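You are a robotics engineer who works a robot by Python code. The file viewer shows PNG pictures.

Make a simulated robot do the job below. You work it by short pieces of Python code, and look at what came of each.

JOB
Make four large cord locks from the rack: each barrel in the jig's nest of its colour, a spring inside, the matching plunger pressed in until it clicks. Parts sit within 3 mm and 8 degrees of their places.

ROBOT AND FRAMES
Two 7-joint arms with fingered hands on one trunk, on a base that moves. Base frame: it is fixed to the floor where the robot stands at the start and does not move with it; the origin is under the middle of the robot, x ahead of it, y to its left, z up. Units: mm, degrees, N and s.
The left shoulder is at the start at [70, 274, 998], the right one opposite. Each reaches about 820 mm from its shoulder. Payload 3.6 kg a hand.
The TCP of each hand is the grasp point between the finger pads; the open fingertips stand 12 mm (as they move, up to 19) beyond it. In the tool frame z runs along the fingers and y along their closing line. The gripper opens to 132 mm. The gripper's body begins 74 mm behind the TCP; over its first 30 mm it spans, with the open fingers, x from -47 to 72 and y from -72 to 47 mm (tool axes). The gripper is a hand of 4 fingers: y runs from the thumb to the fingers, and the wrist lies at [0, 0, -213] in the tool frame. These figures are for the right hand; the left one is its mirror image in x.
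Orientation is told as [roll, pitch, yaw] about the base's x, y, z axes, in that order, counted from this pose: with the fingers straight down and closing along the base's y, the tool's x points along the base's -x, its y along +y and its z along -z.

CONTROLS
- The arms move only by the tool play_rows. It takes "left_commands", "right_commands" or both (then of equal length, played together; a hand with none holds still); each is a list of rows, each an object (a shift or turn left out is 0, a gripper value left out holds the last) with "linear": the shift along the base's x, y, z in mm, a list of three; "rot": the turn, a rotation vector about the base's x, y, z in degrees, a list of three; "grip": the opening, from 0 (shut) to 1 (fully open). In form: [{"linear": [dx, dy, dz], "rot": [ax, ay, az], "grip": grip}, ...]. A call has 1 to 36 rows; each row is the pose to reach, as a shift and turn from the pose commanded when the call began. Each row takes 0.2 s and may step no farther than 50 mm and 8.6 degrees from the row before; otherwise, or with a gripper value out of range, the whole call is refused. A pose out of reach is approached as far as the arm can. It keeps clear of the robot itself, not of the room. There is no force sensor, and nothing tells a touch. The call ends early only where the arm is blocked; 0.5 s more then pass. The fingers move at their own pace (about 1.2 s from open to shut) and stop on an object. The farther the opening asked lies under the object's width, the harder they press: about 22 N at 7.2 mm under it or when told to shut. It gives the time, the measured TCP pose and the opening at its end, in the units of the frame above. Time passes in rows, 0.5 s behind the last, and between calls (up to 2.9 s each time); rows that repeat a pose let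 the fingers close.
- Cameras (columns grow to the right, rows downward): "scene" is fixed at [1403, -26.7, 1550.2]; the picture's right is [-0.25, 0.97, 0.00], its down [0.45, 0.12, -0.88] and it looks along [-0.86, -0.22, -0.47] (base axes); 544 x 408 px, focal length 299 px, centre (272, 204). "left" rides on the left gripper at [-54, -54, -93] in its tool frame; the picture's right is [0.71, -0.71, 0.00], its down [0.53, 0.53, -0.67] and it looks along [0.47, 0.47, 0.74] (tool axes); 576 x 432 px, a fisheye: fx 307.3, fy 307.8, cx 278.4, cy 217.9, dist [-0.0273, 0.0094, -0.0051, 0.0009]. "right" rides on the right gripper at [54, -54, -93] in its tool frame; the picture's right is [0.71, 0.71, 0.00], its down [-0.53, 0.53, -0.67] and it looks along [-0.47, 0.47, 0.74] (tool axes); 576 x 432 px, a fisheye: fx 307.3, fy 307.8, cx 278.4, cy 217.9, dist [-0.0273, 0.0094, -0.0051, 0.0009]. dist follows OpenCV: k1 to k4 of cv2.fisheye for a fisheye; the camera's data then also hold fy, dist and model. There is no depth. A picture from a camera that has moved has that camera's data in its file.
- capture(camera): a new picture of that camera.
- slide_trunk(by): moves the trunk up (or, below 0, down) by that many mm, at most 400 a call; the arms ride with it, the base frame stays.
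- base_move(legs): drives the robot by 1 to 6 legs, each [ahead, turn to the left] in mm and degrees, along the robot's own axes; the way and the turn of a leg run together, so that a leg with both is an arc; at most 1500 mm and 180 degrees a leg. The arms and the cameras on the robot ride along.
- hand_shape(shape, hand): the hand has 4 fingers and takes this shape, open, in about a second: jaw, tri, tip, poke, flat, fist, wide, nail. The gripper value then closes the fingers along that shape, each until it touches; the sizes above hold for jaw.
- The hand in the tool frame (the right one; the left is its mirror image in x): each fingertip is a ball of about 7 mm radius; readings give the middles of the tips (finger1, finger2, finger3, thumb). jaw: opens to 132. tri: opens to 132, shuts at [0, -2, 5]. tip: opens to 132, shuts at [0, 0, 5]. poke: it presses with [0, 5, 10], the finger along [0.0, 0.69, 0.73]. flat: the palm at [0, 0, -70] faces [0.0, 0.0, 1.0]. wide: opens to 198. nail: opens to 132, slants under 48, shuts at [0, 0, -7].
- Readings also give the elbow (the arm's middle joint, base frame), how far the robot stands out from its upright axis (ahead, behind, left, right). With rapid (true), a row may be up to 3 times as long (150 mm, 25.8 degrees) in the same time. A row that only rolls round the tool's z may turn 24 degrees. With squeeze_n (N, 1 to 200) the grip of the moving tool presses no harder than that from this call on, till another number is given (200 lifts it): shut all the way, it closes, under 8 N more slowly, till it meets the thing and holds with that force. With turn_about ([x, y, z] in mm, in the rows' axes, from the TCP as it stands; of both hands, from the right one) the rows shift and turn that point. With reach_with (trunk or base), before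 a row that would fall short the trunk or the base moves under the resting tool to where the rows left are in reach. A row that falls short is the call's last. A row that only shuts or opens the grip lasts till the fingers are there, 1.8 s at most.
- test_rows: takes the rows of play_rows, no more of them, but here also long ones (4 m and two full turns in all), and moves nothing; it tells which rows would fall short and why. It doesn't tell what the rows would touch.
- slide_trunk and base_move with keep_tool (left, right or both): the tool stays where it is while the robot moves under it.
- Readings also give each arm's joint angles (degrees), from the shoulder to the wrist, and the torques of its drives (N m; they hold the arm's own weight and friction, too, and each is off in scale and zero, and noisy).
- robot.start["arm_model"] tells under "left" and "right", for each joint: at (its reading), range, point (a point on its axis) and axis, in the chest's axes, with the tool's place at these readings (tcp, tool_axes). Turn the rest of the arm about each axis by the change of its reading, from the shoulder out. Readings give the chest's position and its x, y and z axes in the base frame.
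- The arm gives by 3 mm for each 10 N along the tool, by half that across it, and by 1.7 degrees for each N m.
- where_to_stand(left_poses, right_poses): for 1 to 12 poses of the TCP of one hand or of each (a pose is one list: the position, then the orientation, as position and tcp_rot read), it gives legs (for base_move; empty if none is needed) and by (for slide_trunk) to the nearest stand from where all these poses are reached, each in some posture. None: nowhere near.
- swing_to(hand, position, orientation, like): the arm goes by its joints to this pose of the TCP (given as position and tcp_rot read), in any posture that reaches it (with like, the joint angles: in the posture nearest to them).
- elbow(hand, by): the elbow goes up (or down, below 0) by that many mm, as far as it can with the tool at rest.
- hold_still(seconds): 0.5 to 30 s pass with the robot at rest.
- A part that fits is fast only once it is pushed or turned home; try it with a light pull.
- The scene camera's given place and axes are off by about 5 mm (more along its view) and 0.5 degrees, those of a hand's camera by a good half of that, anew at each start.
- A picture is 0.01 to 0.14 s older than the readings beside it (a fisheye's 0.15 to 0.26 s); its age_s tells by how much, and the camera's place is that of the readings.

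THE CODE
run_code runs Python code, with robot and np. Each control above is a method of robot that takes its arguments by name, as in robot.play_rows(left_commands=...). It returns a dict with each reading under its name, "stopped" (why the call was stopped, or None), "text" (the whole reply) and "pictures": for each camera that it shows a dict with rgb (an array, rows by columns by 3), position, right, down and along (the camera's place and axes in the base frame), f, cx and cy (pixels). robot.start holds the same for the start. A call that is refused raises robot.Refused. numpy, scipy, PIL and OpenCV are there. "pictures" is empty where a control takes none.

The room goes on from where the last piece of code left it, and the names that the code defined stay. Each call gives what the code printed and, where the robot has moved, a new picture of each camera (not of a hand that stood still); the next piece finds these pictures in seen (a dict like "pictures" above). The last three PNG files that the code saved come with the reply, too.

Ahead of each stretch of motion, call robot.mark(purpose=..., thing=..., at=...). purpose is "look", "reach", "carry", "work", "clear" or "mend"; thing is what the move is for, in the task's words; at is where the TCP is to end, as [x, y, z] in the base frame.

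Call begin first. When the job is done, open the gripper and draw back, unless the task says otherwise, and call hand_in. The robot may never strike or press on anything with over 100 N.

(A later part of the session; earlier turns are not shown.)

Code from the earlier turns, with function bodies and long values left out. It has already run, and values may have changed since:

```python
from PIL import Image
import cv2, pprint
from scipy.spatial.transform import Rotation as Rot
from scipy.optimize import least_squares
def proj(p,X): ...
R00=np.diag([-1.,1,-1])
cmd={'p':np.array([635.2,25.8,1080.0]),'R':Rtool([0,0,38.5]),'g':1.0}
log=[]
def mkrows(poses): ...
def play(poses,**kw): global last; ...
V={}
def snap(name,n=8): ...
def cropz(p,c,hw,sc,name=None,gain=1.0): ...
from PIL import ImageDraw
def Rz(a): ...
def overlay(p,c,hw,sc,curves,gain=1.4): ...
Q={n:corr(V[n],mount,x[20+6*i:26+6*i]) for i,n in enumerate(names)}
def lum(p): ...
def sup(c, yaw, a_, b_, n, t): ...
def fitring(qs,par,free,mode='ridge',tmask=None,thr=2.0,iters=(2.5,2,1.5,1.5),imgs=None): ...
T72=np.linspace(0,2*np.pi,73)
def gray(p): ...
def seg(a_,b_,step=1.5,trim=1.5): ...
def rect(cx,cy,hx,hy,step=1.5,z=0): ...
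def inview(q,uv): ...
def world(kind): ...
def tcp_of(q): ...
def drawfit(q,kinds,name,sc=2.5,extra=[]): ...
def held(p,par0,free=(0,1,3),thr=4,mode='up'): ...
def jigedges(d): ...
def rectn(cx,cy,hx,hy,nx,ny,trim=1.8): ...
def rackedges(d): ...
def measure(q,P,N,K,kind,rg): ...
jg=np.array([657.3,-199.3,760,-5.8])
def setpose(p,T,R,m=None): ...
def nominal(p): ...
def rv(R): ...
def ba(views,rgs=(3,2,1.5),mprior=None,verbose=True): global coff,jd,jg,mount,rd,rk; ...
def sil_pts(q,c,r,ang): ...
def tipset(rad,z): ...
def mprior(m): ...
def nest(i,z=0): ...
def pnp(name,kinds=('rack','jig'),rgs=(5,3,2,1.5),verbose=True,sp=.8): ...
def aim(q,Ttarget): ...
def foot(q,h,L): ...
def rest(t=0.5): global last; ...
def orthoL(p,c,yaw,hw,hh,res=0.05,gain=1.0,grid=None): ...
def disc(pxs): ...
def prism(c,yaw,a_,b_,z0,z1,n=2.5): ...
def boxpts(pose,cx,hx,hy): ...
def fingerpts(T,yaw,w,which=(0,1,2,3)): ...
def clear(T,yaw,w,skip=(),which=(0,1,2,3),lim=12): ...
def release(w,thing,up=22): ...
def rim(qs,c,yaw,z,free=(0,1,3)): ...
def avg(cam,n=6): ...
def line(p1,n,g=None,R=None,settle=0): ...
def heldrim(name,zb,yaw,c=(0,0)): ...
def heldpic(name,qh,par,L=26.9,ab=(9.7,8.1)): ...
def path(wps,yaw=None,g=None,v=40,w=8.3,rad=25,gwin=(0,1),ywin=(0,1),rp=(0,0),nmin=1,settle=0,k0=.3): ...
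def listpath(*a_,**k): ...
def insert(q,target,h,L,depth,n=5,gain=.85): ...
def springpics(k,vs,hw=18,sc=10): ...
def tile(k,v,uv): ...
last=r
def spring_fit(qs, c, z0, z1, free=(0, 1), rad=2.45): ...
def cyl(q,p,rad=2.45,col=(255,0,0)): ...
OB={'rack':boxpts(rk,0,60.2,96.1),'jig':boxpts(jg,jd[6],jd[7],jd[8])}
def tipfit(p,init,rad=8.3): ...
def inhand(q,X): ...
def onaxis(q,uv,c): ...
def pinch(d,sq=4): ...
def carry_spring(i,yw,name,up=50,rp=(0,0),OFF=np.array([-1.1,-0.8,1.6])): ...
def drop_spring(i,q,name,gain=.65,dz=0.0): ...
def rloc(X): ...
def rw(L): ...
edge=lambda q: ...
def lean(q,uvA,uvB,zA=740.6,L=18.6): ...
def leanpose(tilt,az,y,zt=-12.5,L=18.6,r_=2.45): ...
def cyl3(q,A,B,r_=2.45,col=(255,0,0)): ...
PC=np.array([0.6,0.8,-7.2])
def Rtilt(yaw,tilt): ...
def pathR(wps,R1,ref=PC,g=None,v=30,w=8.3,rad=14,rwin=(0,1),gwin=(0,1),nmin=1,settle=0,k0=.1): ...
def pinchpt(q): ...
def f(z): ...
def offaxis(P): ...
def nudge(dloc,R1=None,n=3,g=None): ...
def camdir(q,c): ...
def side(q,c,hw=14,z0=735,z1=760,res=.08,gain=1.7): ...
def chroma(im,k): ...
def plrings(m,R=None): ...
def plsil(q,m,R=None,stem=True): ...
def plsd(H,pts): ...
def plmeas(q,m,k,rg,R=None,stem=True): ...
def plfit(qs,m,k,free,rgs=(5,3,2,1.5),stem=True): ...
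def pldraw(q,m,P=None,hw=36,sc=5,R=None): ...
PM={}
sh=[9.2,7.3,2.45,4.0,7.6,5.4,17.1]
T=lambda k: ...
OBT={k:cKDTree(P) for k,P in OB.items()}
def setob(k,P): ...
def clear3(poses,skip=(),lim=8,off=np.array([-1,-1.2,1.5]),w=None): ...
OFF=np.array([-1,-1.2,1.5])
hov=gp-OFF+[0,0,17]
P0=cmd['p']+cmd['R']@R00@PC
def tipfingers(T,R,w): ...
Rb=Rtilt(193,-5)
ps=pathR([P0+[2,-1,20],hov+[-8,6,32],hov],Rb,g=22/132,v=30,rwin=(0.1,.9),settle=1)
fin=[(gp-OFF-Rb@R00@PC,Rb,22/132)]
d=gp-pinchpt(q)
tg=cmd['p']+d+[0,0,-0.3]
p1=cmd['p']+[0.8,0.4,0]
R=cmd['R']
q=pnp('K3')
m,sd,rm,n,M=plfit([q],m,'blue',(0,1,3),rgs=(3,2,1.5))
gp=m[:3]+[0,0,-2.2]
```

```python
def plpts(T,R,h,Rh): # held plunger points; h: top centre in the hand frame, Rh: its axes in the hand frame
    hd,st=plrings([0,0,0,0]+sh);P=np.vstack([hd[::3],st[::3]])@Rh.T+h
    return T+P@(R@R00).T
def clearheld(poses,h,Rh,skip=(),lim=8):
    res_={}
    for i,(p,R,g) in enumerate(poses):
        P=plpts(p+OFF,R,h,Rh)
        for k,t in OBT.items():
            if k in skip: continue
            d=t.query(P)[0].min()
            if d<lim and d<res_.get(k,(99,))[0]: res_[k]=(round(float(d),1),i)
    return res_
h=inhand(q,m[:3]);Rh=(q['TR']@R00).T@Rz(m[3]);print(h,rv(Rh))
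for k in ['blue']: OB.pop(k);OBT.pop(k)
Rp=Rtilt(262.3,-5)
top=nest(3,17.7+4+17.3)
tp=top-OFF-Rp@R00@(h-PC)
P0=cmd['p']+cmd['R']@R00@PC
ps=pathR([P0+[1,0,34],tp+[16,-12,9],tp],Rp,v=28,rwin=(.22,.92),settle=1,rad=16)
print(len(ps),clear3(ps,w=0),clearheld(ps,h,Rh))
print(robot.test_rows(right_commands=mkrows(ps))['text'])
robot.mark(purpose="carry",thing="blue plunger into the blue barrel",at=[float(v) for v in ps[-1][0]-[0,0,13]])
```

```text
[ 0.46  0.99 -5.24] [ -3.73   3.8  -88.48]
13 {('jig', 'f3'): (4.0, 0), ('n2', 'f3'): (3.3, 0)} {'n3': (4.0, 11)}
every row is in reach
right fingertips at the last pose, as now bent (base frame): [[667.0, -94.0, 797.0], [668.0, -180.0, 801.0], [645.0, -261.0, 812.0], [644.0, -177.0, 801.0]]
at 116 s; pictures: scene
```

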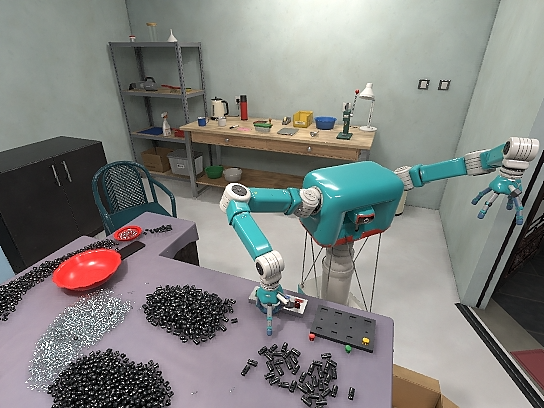

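```python
play(ps);cmd['yaw']=262.3
snap('K4');q=pnp('K4')
def plfit6(q,m,k,free=(0,1,2,3,4,5),rgs=(3,2,1.5,1.5),pri=None,sp=(3,3,.4,8,2,2)):
    # x,y,z,yaw + lean about world x,y, with a prior
    m=np.array(m,float);e=np.r_[m[:4],0,0];e0=e.copy() if pri is None else np.array(pri,float);free=list(free)
    mk=lambda e:(np.r_[e[:4],m[4:]],Rot.from_rotvec([e[4],e[5],0],degrees=True).as_matrix())
    for rg in rgs:
        mm,R=mk(e);P=plmeas(q,mm,k,rg,R)
        def f(z):
            ee=e.copy();ee[free]=z;mm,R=mk(ee);d=plsd(plsil(q,mm,R),P)/.35
            return np.r_[np.sign(d)*np.sqrt(2*(np.sqrt(1+d*d)-1))*.5,(ee-e0)/np.array(sp)]
        r=least_squares(f,e[free]);e[free]=r.x
    mm,R=mk(e);return e,np.sqrt(np.diag(np.linalg.inv(r.jac.T@r.jac))),mm,R,P
def heldpred(q,h,Rh):
    Rw=q['TR']@R00@Rh;return np.r_[q['T']+q['TR']@R00@h,np.degrees(np.arctan2(Rw[1,0],Rw[0,0])),sh]
m0=heldpred(q,h,Rh);print('pred',m0[:4])
e,sd,mm,Rl,P=plfit6(q,m0,'blue');print(e,sd,len(P))
ft=mm[:3]+Rl@[0,0,-17.1];print('foot-rim',Rz(-jg[3])@(ft-nest(3,17.7)))
im=pldraw(q,mm,P,hw=70,sc=7,R=Rl)
cur=[(proj(q,sup(nest(3,17.7),-6.3,7.9,6.4,2.5,T72)),(255,255,0)),(proj(q,sup(nest(3,17.7),-6.3,9.75,8.1,2.5,T72)),(255,255,0))]
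Image.fromarray(im).save('a.png');Image.fromarray(overlay(q,proj(q,mm[:3]-[0,0,12]),60,8,cur,1.6)).save('b.png')
```

```text
t 119.2 stop None | pos [655.8, -178.3, 803.8] rot [0.2, -5.1, -97.7] w 15.5 | cmd [ 657.2  -177.04  802.77] [  0.   -5.  -97.7]
  tips [[75.7, -0.7, 4.2], [-0.5, 12.1, 4.5], [-75.0, 0.5, 4.2], [-0.5, -12.4, 4.6]] q [74.8, 113.0, -73.1, 120.8, -77.4, 80.9, -108.3] tq [5.65, 5.4, 4.91, -1.01, -0.01, 0.35, 0.01]
K4 n [82, 193] rms 0.42 sd [0.09 0.1  0.11] | TCP [ 655.65 -178.4   803.47] [  0.38  -5.08 -97.8 ] -cmd [-1.55 -1.36  0.7 ]
pred [ 656.53 -179.46  798.3   173.69]
[ 656.19 -179.42  798.53  174.67   -0.37   -1.51] [0.27 0.32 0.33 2.5  1.03 1.27] 54
foot-rim [-0.38 -0.3   3.64]
at 119 s; pictures: scene, right, a.png, b.png
```

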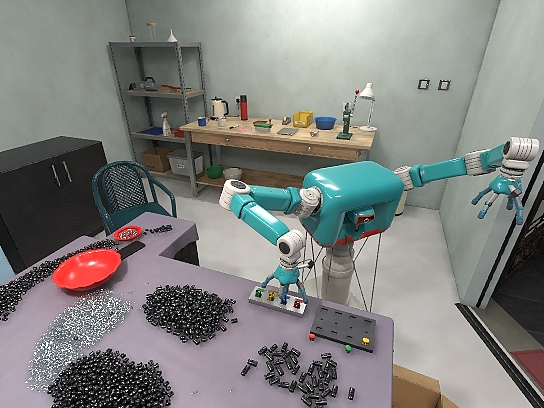

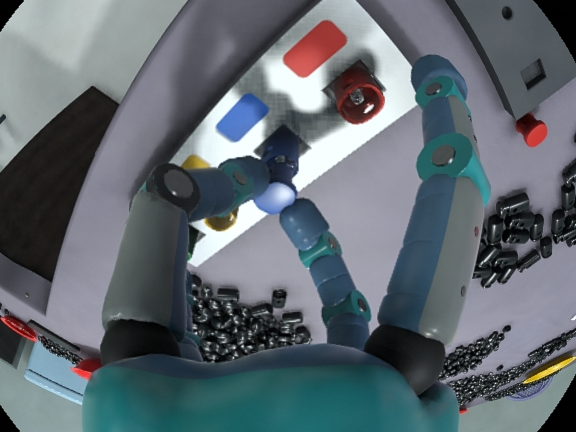

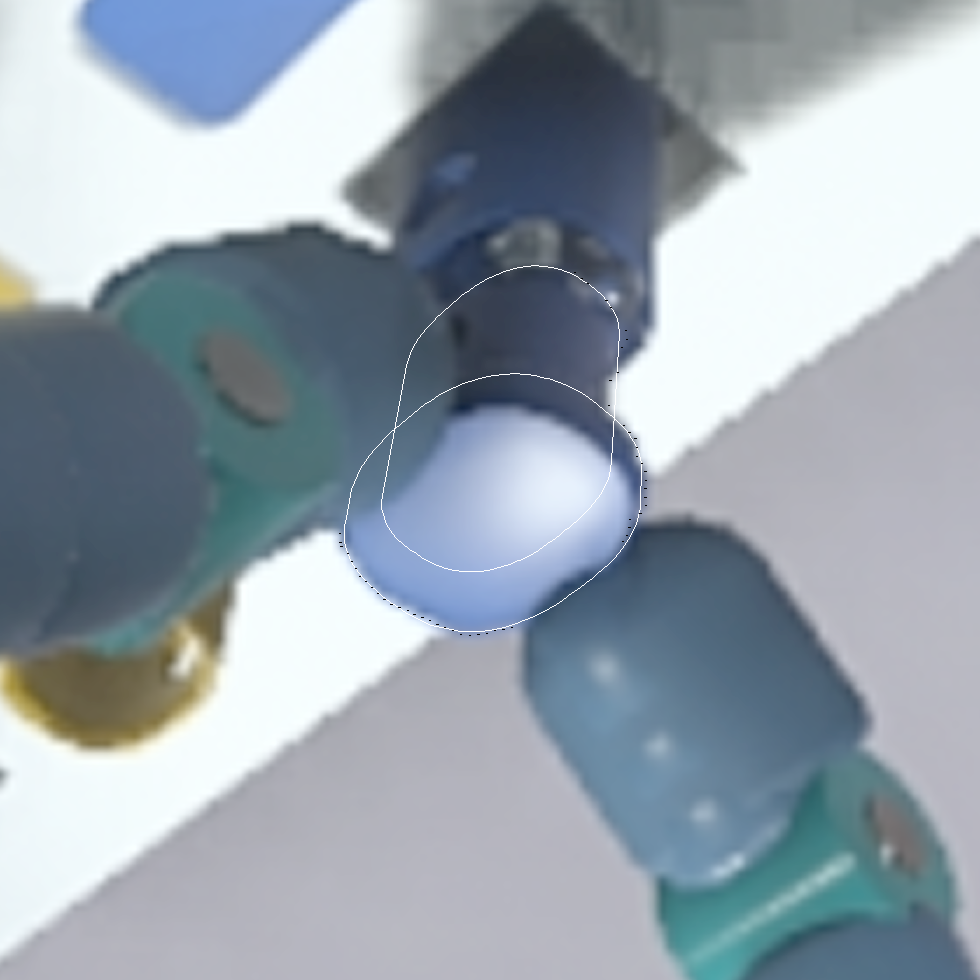

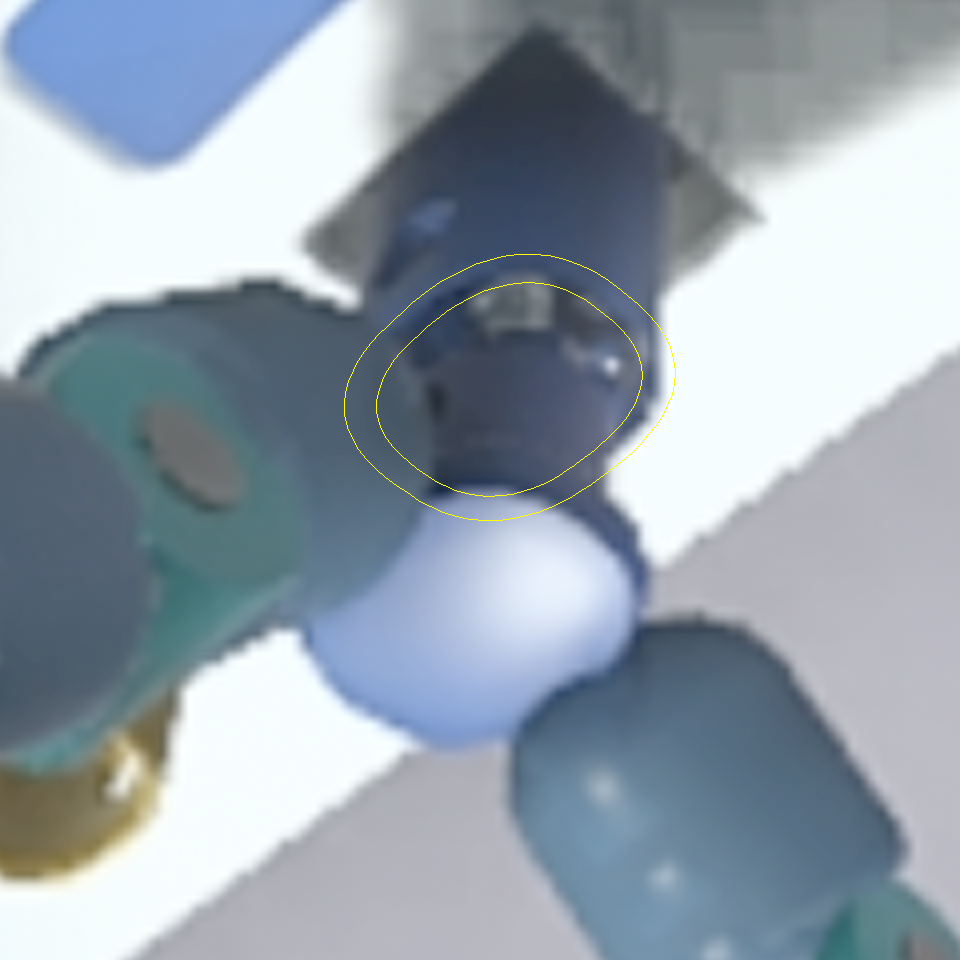

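```python
r=robot.capture(camera='right');print(r.get('t'),r.get('right_fingertips'))
RV={3:['J3','H3','H4'],4:['J1','K1','K2','K4'],2:['J3','J2','K2'],1:['J3','K1','K2']}
rows=[];RIM={}
for i,ns in RV.items():
    for n_ in ns:
        par,sd,rm,n,_=fitring([Q[n_]],[*nest(i,17.7),-6.3,8.95,7.25,2.5],(0,1,3),'ridge',thr=3,iters=(3,2,1.5,1.5))
        print(i,n_,Rz(-jg[3])@(par[:3]-nest(i,17.7)),round(par[3],1),round(rm,2),n)
    ims=[orthoL(Q[n_],nest(i,17.7),jg[3],14,12,res=.08,gain=1.7,grid=4) for n_ in (ns+ns)[:4]]
    rows.append(np.hstack(ims))
Image.fromarray(np.vstack(rows)).save('a.png')
```

```text
None None
3 J3 [-0.84  0.89  0.  ] -2.3 0.58 39
3 H3 [-0.57  0.6   0.  ] 6.5 0.46 54
3 H4 [-0.57  0.52  0.  ] 6.2 0.47 58
4 J1 [-0.22  0.15  0.  ] -7.0 0.45 55
4 K1 [-0.63  0.34  0.  ] -6.2 0.14 71
4 K2 [-0.69  0.37  0.  ] -5.7 0.38 62
4 K4 [ 0.65 -0.93  0.  ] -15.0 0.39 52
2 J3 [ 0.28 -0.16  0.  ] -8.7 0.55 71
2 J2 [0.37 0.12 0.  ] -7.8 0.48 69
2 K2 [0.07 0.33 0.  ] -8.7 0.48 49
1 J3 [-0.53 -1.72  0.  ] -12.2 0.52 60
1 K1 [ 0.09 -0.75  0.  ] -1.3 0.58 58
1 K2 [-0.72 -0.65  0.  ] -16.7 0.63 62
at 119 s; pictures: a.png
```

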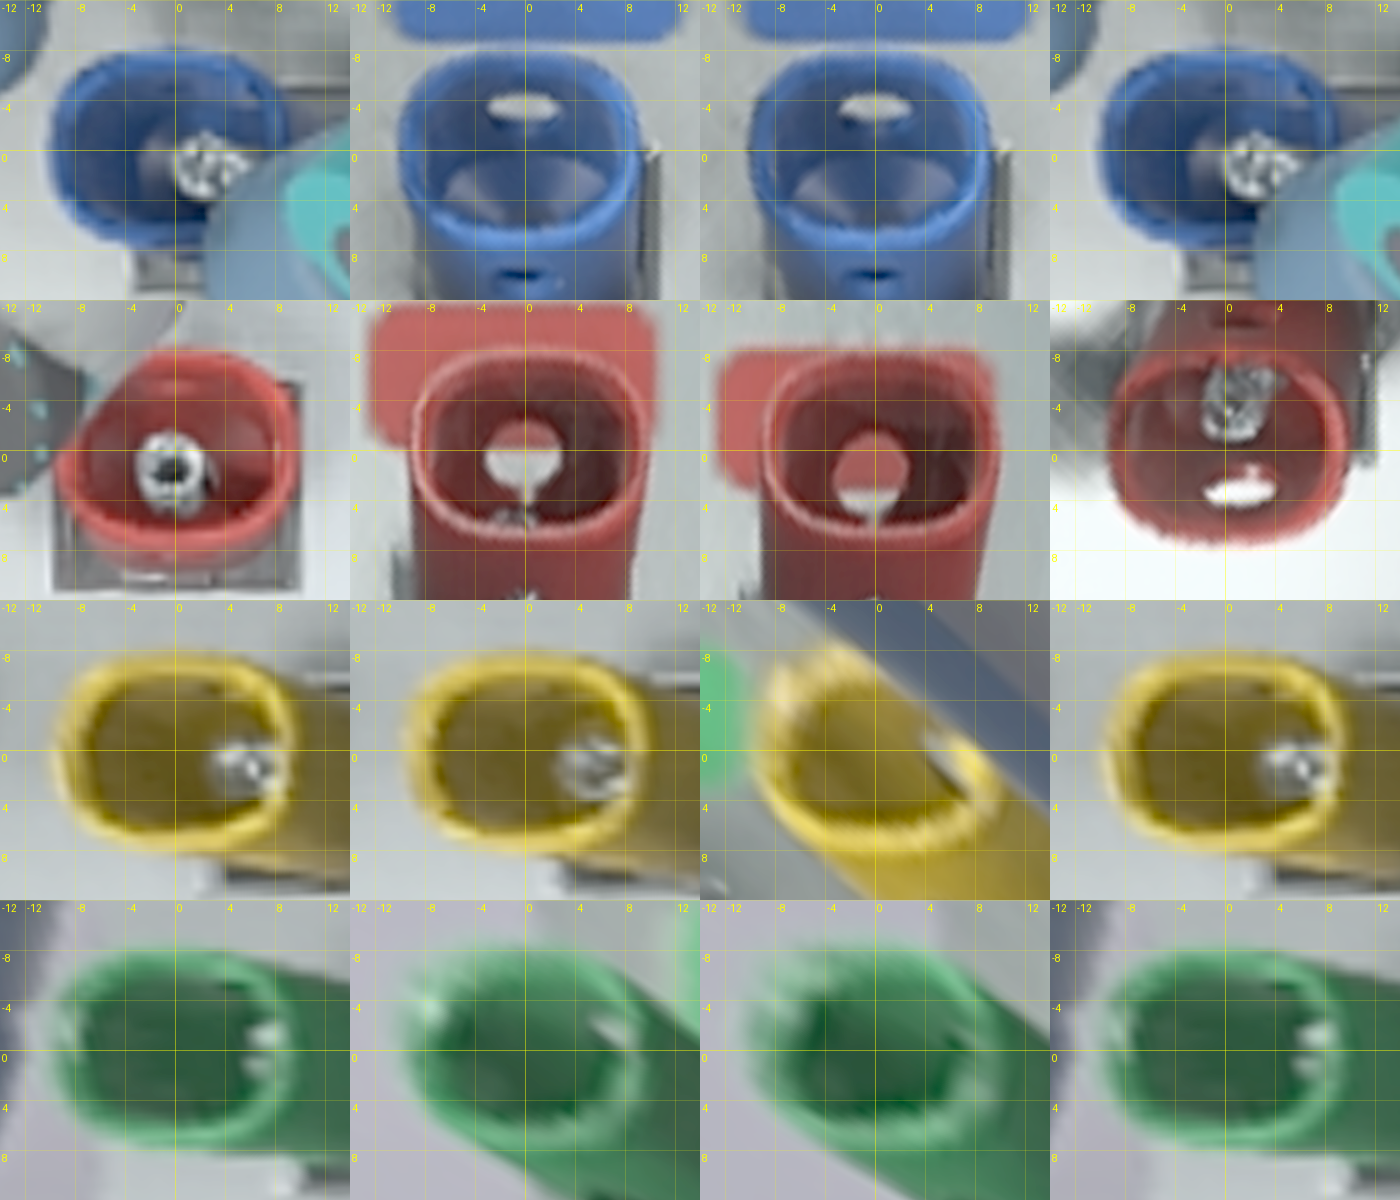

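```python
RIM={1:(-.2,-.3),2:(.2,-.3),3:(-.3,-.65),4:(-.4,.1)}
rimc=lambda i:nest(i,17.7)+Rz(jg[3])@[*RIM[i],0]
tg=cmd['p']+Rz(jg[3])@[0.25,-0.3,-6.5]
play(line(tg,4,settle=1))
def look(name,k,i,m0=None,free=(0,1,2,3,4,5),sp=(3,3,.4,8,2,2),sc=7):
    snap(name);q=pnp(name)
    if m0 is None: m0=heldpred(q,h,Rh)
    print('pred',m0[:4])
    e,sd,mm,Rl,P=plfit6(q,m0,k,free=free,sp=sp);print('fit',e,sd,len(P))
    ft=mm[:3]+Rl@[0,0,-17.1];print('foot-rim',Rz(-jg[3])@(ft-rimc(i)),'top-rim',Rz(-jg[3])@(mm[:3]-rimc(i)))
    cur=[(proj(q,sup(rimc(i),-6.3,9.75,8.1,2.5,T72)),(255,255,0))]+[(np.vstack([uv[hh.vertices],uv[hh.vertices][:1]]),(255,255,255)) for hh,uv in plsil(q,mm,Rl)]
    c=proj(q,mm[:3]-[0,0,8])
    Image.fromarray(np.hstack([overlay(q,c,48,sc,cur,1.7),cropz(q,c,48,sc,gain=1.7)])).save('a.png')
    return q,e,mm,Rl
q,e,mm,Rl=look('K5','blue',3)
```

```text
t 120.4 stop None | pos [656.2, -179.2, 799.3] rot [0.2, -5.1, -97.8] w 15.4 | cmd [ 657.41 -177.37  796.27] [  0.   -5.  -97.7]
  tips [[75.7, -0.7, 4.2], [-0.5, 12.1, 4.5], [-75.0, 0.5, 4.2], [-0.5, -12.4, 4.6]] q [74.1, 112.7, -73.6, 120.8, -78.0, 79.9, -108.2] tq [5.65, 6.27, 4.48, -1.19, 0.08, 0.29, -0.02]
K5 n [79, 189] rms 0.43 sd [0.08 0.09 0.12] | TCP [ 655.47 -178.52  796.93] [  0.39  -5.15 -97.8 ] -cmd [-1.95 -1.15  0.66]
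pred [ 656.35 -179.58  791.76  173.69]
fit [ 655.88 -179.56  791.93  173.15   -0.32   -2.61] [0.26 0.33 0.38 2.45 1.34 1.15] 52
foot-rim [-0.05  0.24 -2.94] top-rim [-0.83  0.25 14.14]
at 120 s; pictures: scene, right, a.png
```

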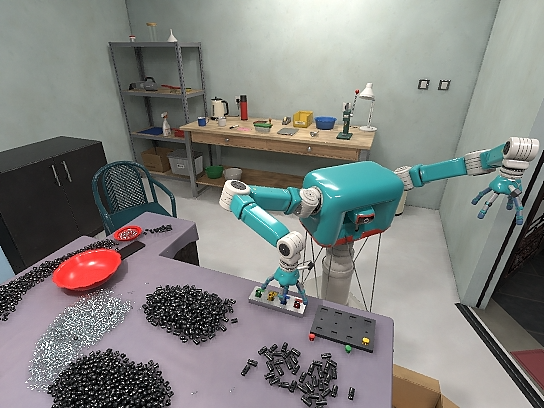

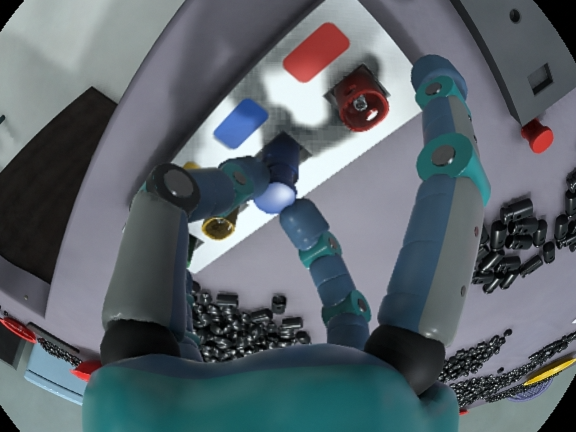

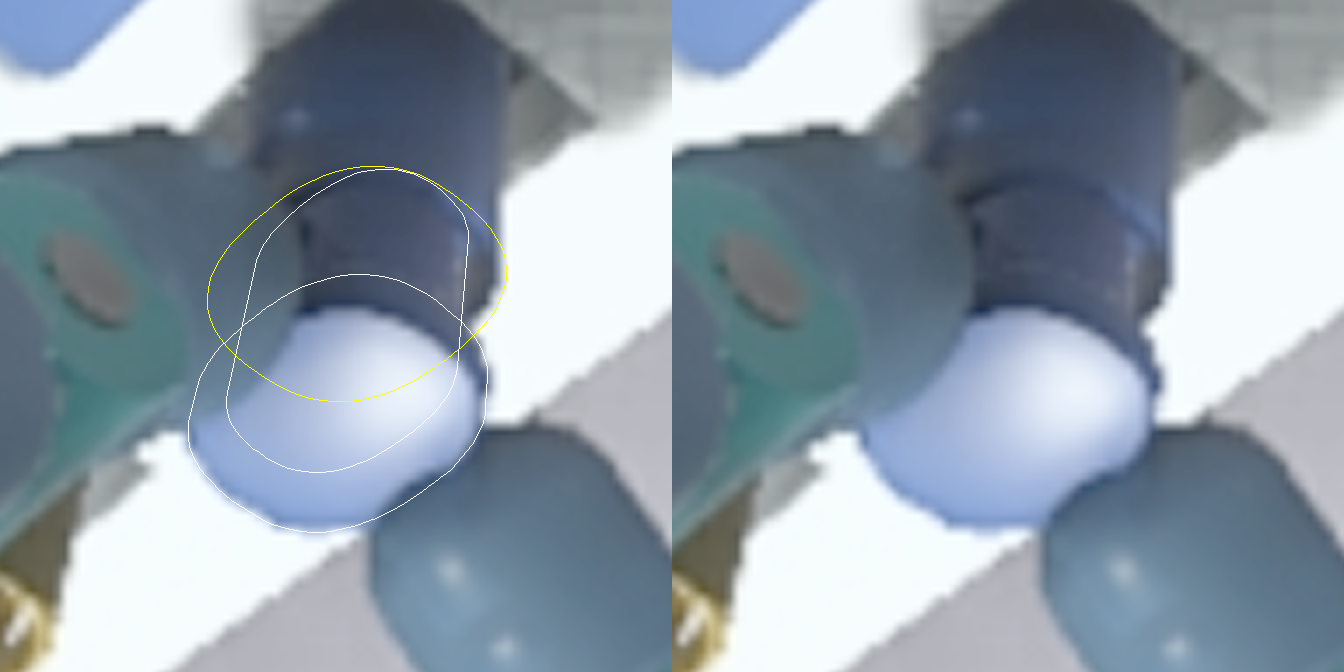

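```python
tg=cmd['p']+Rz(jg[3])@[0.6,-0.1,-4.6]
play(line(tg,3,settle=1))
q,e,mm,Rl=look('K6','blue',3)
```

```text
t 121.5 stop None | pos [657.4, -179.2, 795.2] rot [0.3, -5.1, -97.8] w 15.4 | cmd [ 658.   -177.53  791.67] [  0.   -5.  -97.7]
  tips [[74.8, -0.5, 3.9], [0.4, 12.3, 4.5], [-75.0, 0.5, 4.2], [-0.5, -12.4, 4.6]] q [73.6, 112.5, -73.8, 120.7, -78.5, 79.2, -108.1] tq [4.26, 5.92, 3.73, -0.61, 0.07, 0.19, -0.02]
K6 n [75, 183] rms 0.45 sd [0.08 0.08 0.12] | TCP [ 656.32 -178.23  793.84] [  0.49  -5.09 -97.81] -cmd [-1.68 -0.7   2.17]
pred [ 657.22 -179.29  788.68  173.7 ]
fit [ 657.72 -179.86  788.94  172.66   -2.12   -0.2 ] [0.27 0.32 0.37 2.84 1.36 1.57] 44
foot-rim [ 1.15 -0.48 -5.94] top-rim [ 1.02  0.14 11.15]
at 122 s; pictures: scene, right, a.png
```

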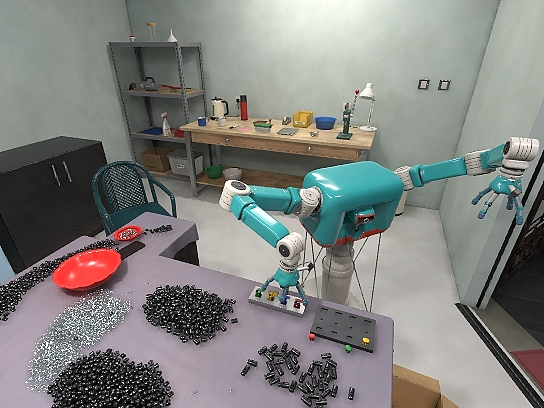

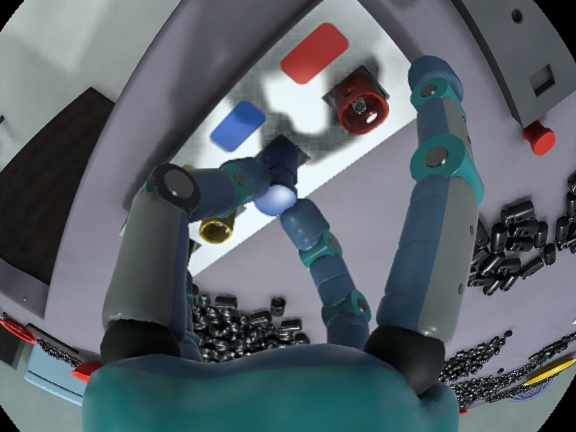

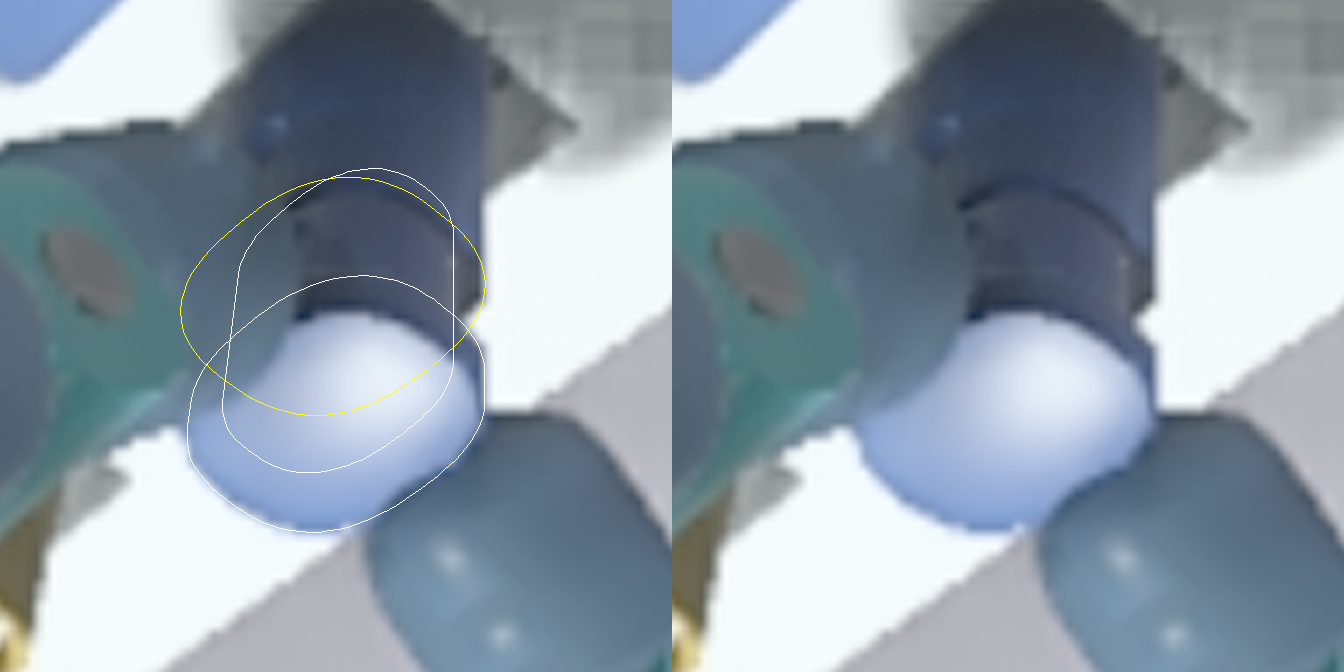

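```python
R=cmd['R'];p0=cmd['p'].copy()
robot.mark(purpose="reach",thing="head of the blue plunger, to press it",at=[float(v) for v in p0+[-.5,0,15]])
ps=[(p0+[0,0,.6],R,21/132),(p0+[0,0,1.2],R,21/132)]
ps+=[(p0+np.array([-.5,0,13.8])*f+[0,0,1.2],R,21/132) for f in (.2,.6,.9,1,1)]
play(ps)
q,e,mm,Rl=look('K7','blue',3,m0=np.r_[rimc(3)+[0,0,11.5],173.7,sh],sp=(.5,.5,3,8,2,2))
```

```text
t 123.7 stop None | pos [656.2, -179.4, 809.5] rot [0.2, -5.1, -97.8] w 21.1 | cmd [ 657.5  -177.53  806.67] [  0.   -5.  -97.7]
  tips [[91.0, 0.1, -5.1], [-0.7, 16.6, 4.6], [-95.2, 0.6, -7.9], [0.5, -16.8, 5.1]] q [74.6, 113.2, -72.3, 120.6, -76.9, 81.5, -108.5] tq [4.93, 6.23, 4.53, -0.94, 0.05, 0.15, 0.06]
K7 n [68, 206] rms 0.42 sd [0.1  0.1  0.12] | TCP [ 655.61 -178.79  807.83] [  0.37  -5.13 -97.78] -cmd [-1.89 -1.26  1.16]
pred [ 656.68 -179.89  789.29  173.7 ]
fit [ 656.75 -179.69  789.17  175.52   -0.67   -0.83] [0.29 0.38 0.59 2.42 1.58 1.41] 54
foot-rim [ 0.31  0.04 -5.73] top-rim [ 0.05  0.21 11.37]
at 124 s; pictures: scene, right, a.png
```

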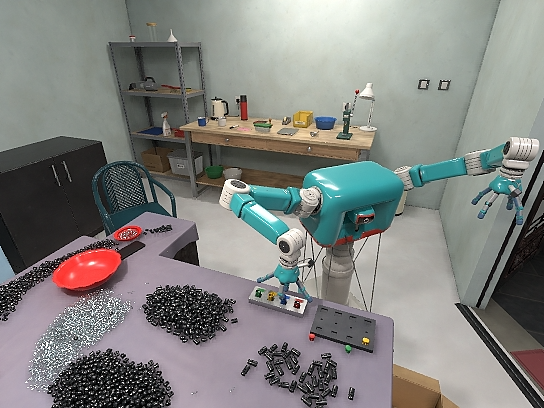

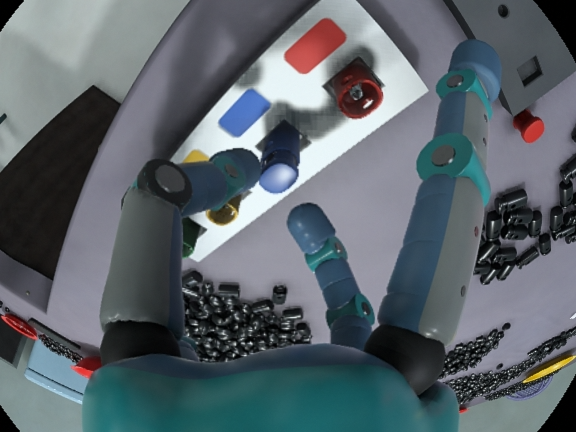

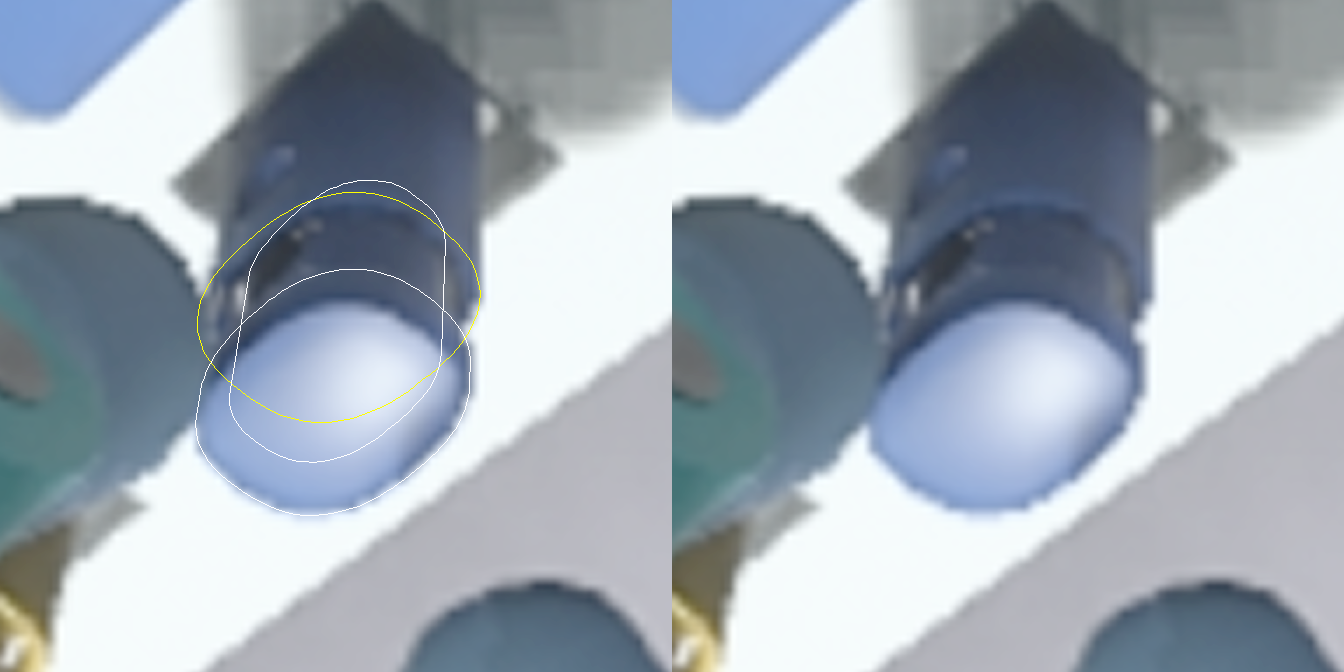

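```python
R0_=cmd['R'];R1=Rtilt(262.3,0)
Pc=cmd['p']+R0_@R00@PC+np.r_[(rimc(3)-pinchpt(q))[:2],0]
print(Pc,pinchpt(q)-rimc(3))
pos=lambda R,dz:Pc+[0,0,dz]-R@R00@PC
robot.mark(purpose="work",thing="press the blue plunger in until it clicks",at=[float(v) for v in pos(R1,-19)])
ps=[(pos(Rtilt(262.3,t),0),Rtilt(262.3,t),0) for t in (-3.3,-1.6,0)]
play(ps,squeeze_n=22)
snap('K8');q=pnp('K8');print(pinchpt(q)-rimc(3))
Image.fromarray(cropz(q,(274,195),60,7,gain=1.7)).save('a.png')
```

```text
[ 658.53 -178.62  799.55] [-0.4  -0.24 22.92]
t 124.7 stop None | pos [656.3, -179.4, 809.4] rot [0.1, -0.1, -97.9] w 0.0 | cmd [ 657.82 -177.91  806.75] [  0.    0.  -97.7]
  tips [[96.0, -0.2, -9.1], [-0.2, 8.0, 5.3], [-95.2, 0.6, -7.9], [0.1, -4.0, 5.9]] q [74.1, 116.5, -73.4, 121.1, -74.4, 75.6, -112.0] tq [4.22, 5.96, 4.63, -0.96, 0.04, 0.21, 0.03]
K8 n [35, 241] rms 0.41 sd [0.1  0.1  0.12] | TCP [ 655.83 -178.93  807.61] [  0.14  -0.25 -97.78] -cmd [-1.98 -1.01  0.86]
[-0.13  0.23 22.62]
at 125 s; pictures: scene, right, a.png
```

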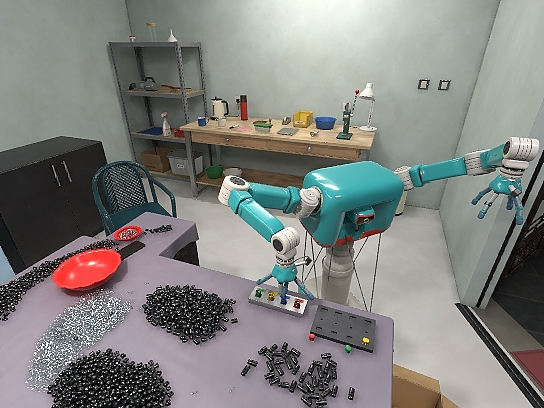

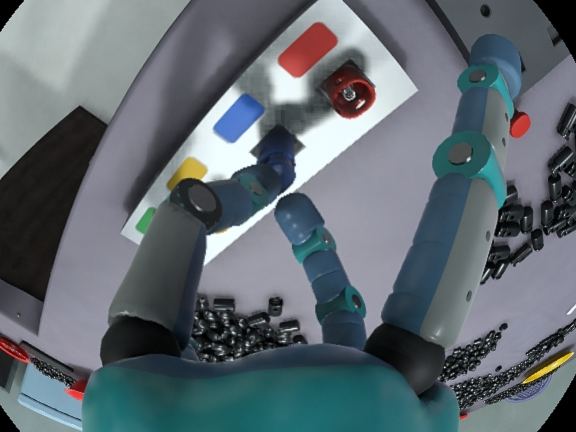

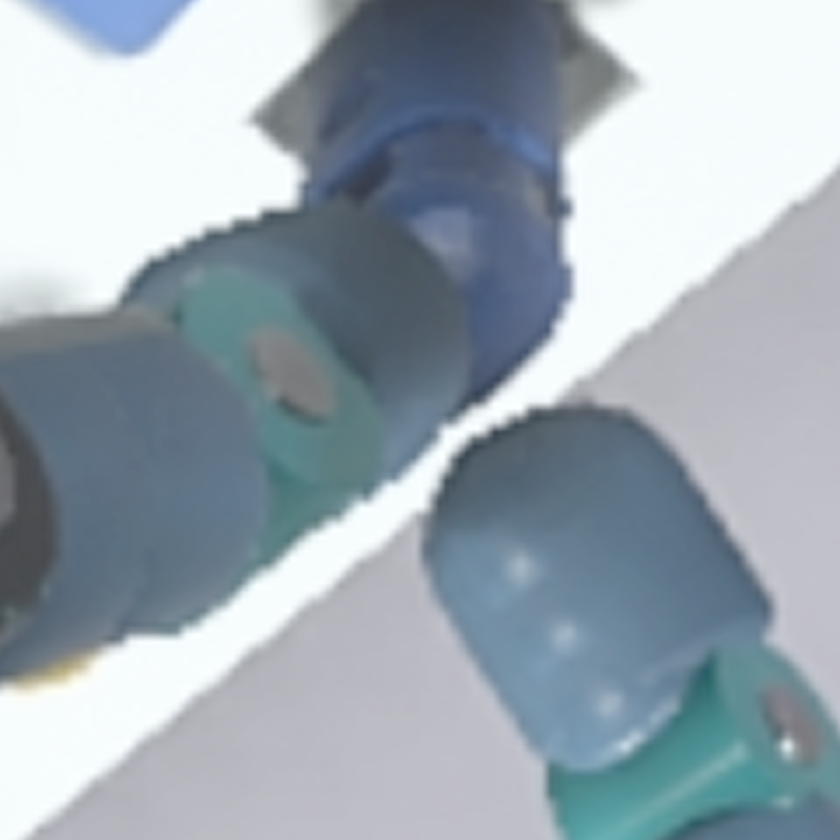

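```python
z0=cmd['p'].copy()
play(line(z0+[0,0,-15],6,settle=1))
snap('K9');q=pnp('K9');print(pinchpt(q)-rimc(3))
cur=[(proj(q,sup(rimc(3),-6.3,9.75,8.1,2.5,T72)),(255,255,0))]+[(proj(q,sup(rimc(3)+[0,0,z],-6.3,9.2,7.3,2.45,T72)),(255,255,255)) for z in (4,)]
Image.fromarray(np.hstack([overlay(q,(274,195),50,7,cur,1.7),cropz(q,(274,195),50,7,gain=1.7)])).save('a.png')
```

```text
t 126.6 stop None | pos [656.6, -179.5, 802.5] rot [0.4, 0.0, -97.8] w 0.0 | cmd [ 657.82 -177.91  791.75] [  0.    0.  -97.7]
  tips [[78.5, 0.7, 3.4], [0.4, 5.2, 3.9], [-76.3, -0.4, 3.5], [-0.2, -2.0, 4.0]] q [73.1, 116.2, -73.8, 121.2, -75.5, 74.2, -111.7] tq [-0.08, 2.19, -0.35, 0.46, 0.23, -0.06, 0.0]
K9 n [64, 243] rms 0.47 sd [0.08 0.09 0.1 ] | TCP [ 656.42 -178.78  801.13] [  0.61  -0.03 -97.82] -cmd [-1.4  -0.86  9.38]
[ 0.52  0.4  16.15]
at 127 s; pictures: scene, right, a.png
```

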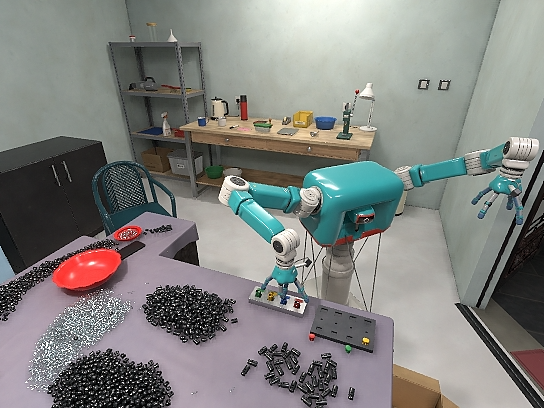

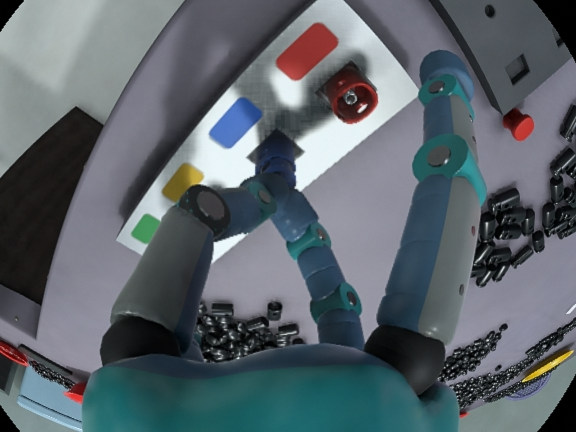

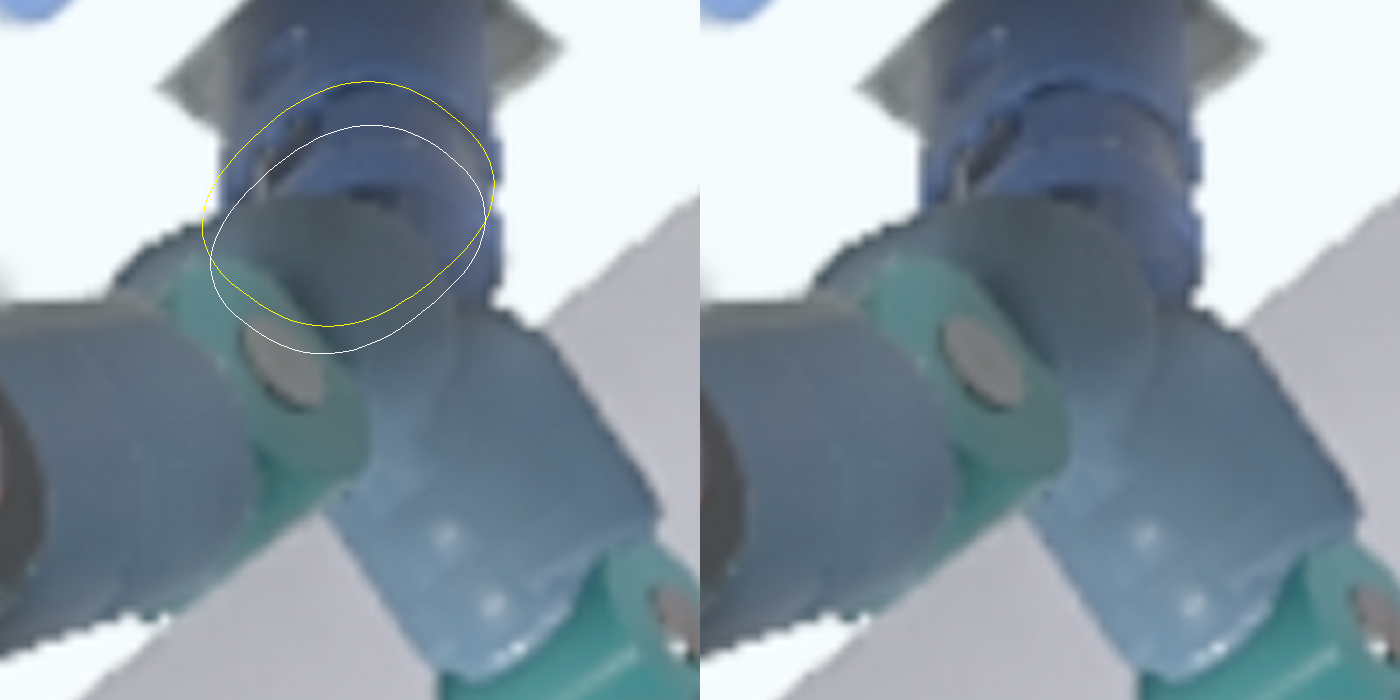

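```python
print([k for k in last.keys()])
am=robot.start['arm_model']['right'];print(am if len(str(am))<2500 else str(am)[:2500])
print({k:last[k] for k in last if 'chest' in k})
```

```text
['stopped', 'text', 't', 'left_position', 'left_tcp_rot', 'left_gripper_width', 'left_shape', 'left_fingertips', 'left_joint angles', 'left_joint torques', 'left_elbow', 'right_position', 'right_tcp_rot', 'right_gripper_width', 'right_shape', 'right_fingertips', 'right_joint angles', 'right_joint torques', 'right_elbow', "right joints allow a turn about the tool's z of", 'trunk travel left (down, up)', 'robot x, y, heading', 'stands out', 'chest position', 'chest axes', 'pictures']
{'at': [125.23, 75.25, -78.13, 84.74, -60.84, 115.23, 133.0], 'range': [[-66.0, 170.0], [-23.0, 147.0], [-147.0, 147.0], [2.0, 144.0], [-164.0, 164.0], [-115.0, 115.0], [-172.0, 172.0]], 'point': [[18.8, -214.6, 1.4], [35.2, -273.2, 31.7], [75.5, -340.7, 82.5], [186.1, -478.0, 214.6], [252.1, -443.9, 276.5], [368.9, -323.1, 377.1], [376.5, -323.1, 322.6]], 'axis': [[-0.0003, -0.9553, 0.2955], [0.5777, -0.2414, -0.7797], [0.4315, -0.7205, 0.5428], [-0.7079, 0.1025, 0.6988], [0.5964, 0.6168, 0.5137], [-0.6754, 0.7315, -0.0942], [0.1382, 0.0001, -0.9904]], 'slides': [False, False, False, False, False, False, False], 'tcp': [398.3, -323.1, 166.2], 'tool_axes': [[-0.9904, 0.0001, -0.1382], [0.0001, 1.0, 0.0001], [0.1382, 0.0001, -0.9904]]}
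{'chest position': [105.4, 17.9, 969.9], 'chest axes': [[0.7743, 0.6173, -0.1394], [-0.6235, 0.7818, -0.0011], [0.1083, 0.0878, 0.9902]]}
at 127 s; pictures: none, as the robot has not moved
```

```python
def jac(r):
    qd=np.radians(np.array(r['right_joint angles'])-am['at']);Rm=np.eye(3);t=np.zeros(3);A=[];Pt=[]
    for a_,p_,d in zip(np.array(am['axis']),np.array(am['point']),qd):
        aw=Rm@a_;pw=Rm@p_+t;A.append(aw);Pt.append(pw);Rj=Rot.from_rotvec(aw*d).as_matrix();Rm=Rj@Rm;t=Rj@(t-pw)+pw
    tcp=Rm@np.array(am['tcp'])+t;C=np.array(r['chest axes']).T
    return np.array([C@np.cross(a_,tcp-p_)/1000 for a_,p_ in zip(A,Pt)]),C@tcp+r['chest position']
def force(r,r0):
    J,t=jac(r);dt=np.array(r['right_joint torques'])-r0['right_joint torques'];w_=1/np.array([.5,.5,.4,.25,.06,.08,.05])
    return np.linalg.lstsq(J*w_[:,None],dt*w_,rcond=None)[0]
print(jac(last))
print('press',force(log[-1],log[-2]),'insert',force(log[-4],log[-5]))
```

```text
(array([[ 0.13,  0.22,  0.26],
       [ 0.08, -0.33,  0.17],
       [ 0.14,  0.21,  0.27],
       [-0.31,  0.13, -0.08],
       [-0.18,  0.1 , -0.  ],
       [-0.11, -0.19, -0.  ],
       [ 0.  ,  0.  ,  0.  ]]), array([ 656.1 , -178.69,  804.04]))
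press [  0.1    1.5  -18.57] insert [ 0.1   0.05 -4.08]
at 127 s; pictures: none, as the robot has not moved
```

```python
ref=log[-2]
play(line(z0+[0,0,-21],4,settle=1))
snap('K10');V['K10']['touch']=True;q=pnp('K10');print(pinchpt(q)-rimc(3),'F',force(log[-1],ref))
cur=[(proj(q,sup(rimc(3),-6.3,9.75,8.1,2.5,T72)),(255,255,0))]+[(proj(q,sup(rimc(3)+[0,0,z],-6.3,9.2,7.3,2.45,T72)),(255,255,255)) for z in (4,)]
Image.fromarray(np.hstack([overlay(q,(274,195),50,7,cur,1.7),cropz(q,(274,195),50,7,gain=1.7)])).save('a.png')
```

```text
t 127.7 stop None | pos [657.1, -179.1, 802.1] rot [0.8, 0.1, -97.9] w 0.0 | cmd [ 657.82 -177.91  785.75] [  0.    0.  -97.7]
  tips [[74.7, -0.1, 3.8], [0.4, 5.2, 3.9], [-74.2, -0.5, 3.4], [-0.1, -1.4, 3.7]] q [72.9, 116.1, -73.8, 121.1, -75.8, 73.7, -111.6] tq [-2.93, 0.33, -3.37, 1.11, 0.21, -0.28, -0.02]
K10 n [82, 245] rms 0.43 sd [0.08 0.09 0.09] | TCP [ 656.49 -178.1   801.04] [  1.07   0.05 -97.91] -cmd [-1.32 -0.19 15.29]
[ 0.65  1.08 16.06] F [  1.05   2.33 -30.07]
at 128 s; pictures: scene, a.png
```

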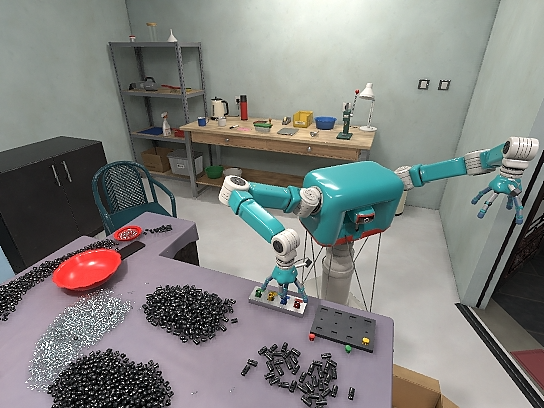

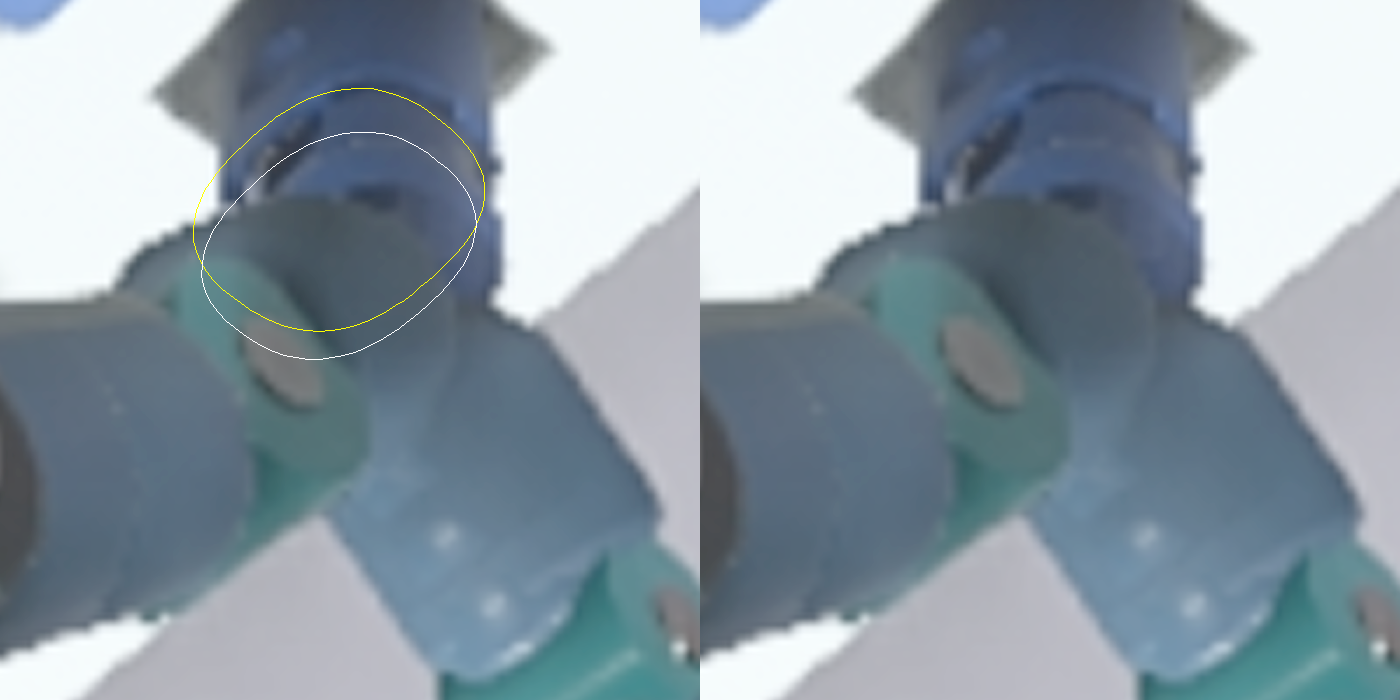

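```python
def unwrap(q,c,a_,b_,t0=-100,t1=100,z0=-8,z1=14,res=.05,gain=1.8,yaw=-6.3):
    # picture unrolled on a superelliptic cylinder, centred on the side facing the camera
    d=Rz(-yaw)@(q['position']-c);tc=np.arctan2(d[1],d[0]);t=tc+np.radians(np.arange(t0,t1,.5))
    S=sup(c,yaw,a_,b_,2.45,t);zs=np.arange(z1,z0,-res);P=S[None]+zs[:,None,None]*np.array([0,0,1.])
    uv=proj(q,P).astype(np.float32);im=cv2.remap(q['rgb'],uv[...,0],uv[...,1],cv2.INTER_CUBIC)
    im=(255*(im/255.)**(1/gain)).astype(np.uint8);I=Image.fromarray(im);dr=ImageDraw.Draw(I,'RGBA')
    for z in np.arange(z0,z1,2): v=(z1-z)/res;dr.line([(0,v),(I.size[0],v)],fill=(255,255,0,50));dr.text((1,v),'%d'%z,fill=(255,255,0))
    return np.array(I)
ims=[unwrap(Q[n],rimc(3),9.3,7.5,-80,80) for n in ['K7','K8','K9','K10']]
ims2=[cropz(Q[n],proj(Q[n],rimc(3)),27,6,gain=1.8)[:,:320] for n in ['K7','K8','K9','K10']]
Image.fromarray(np.vstack([np.hstack(ims),np.hstack(ims2)])).save('a.png')
```

```text
at 128 s; pictures: a.png
```

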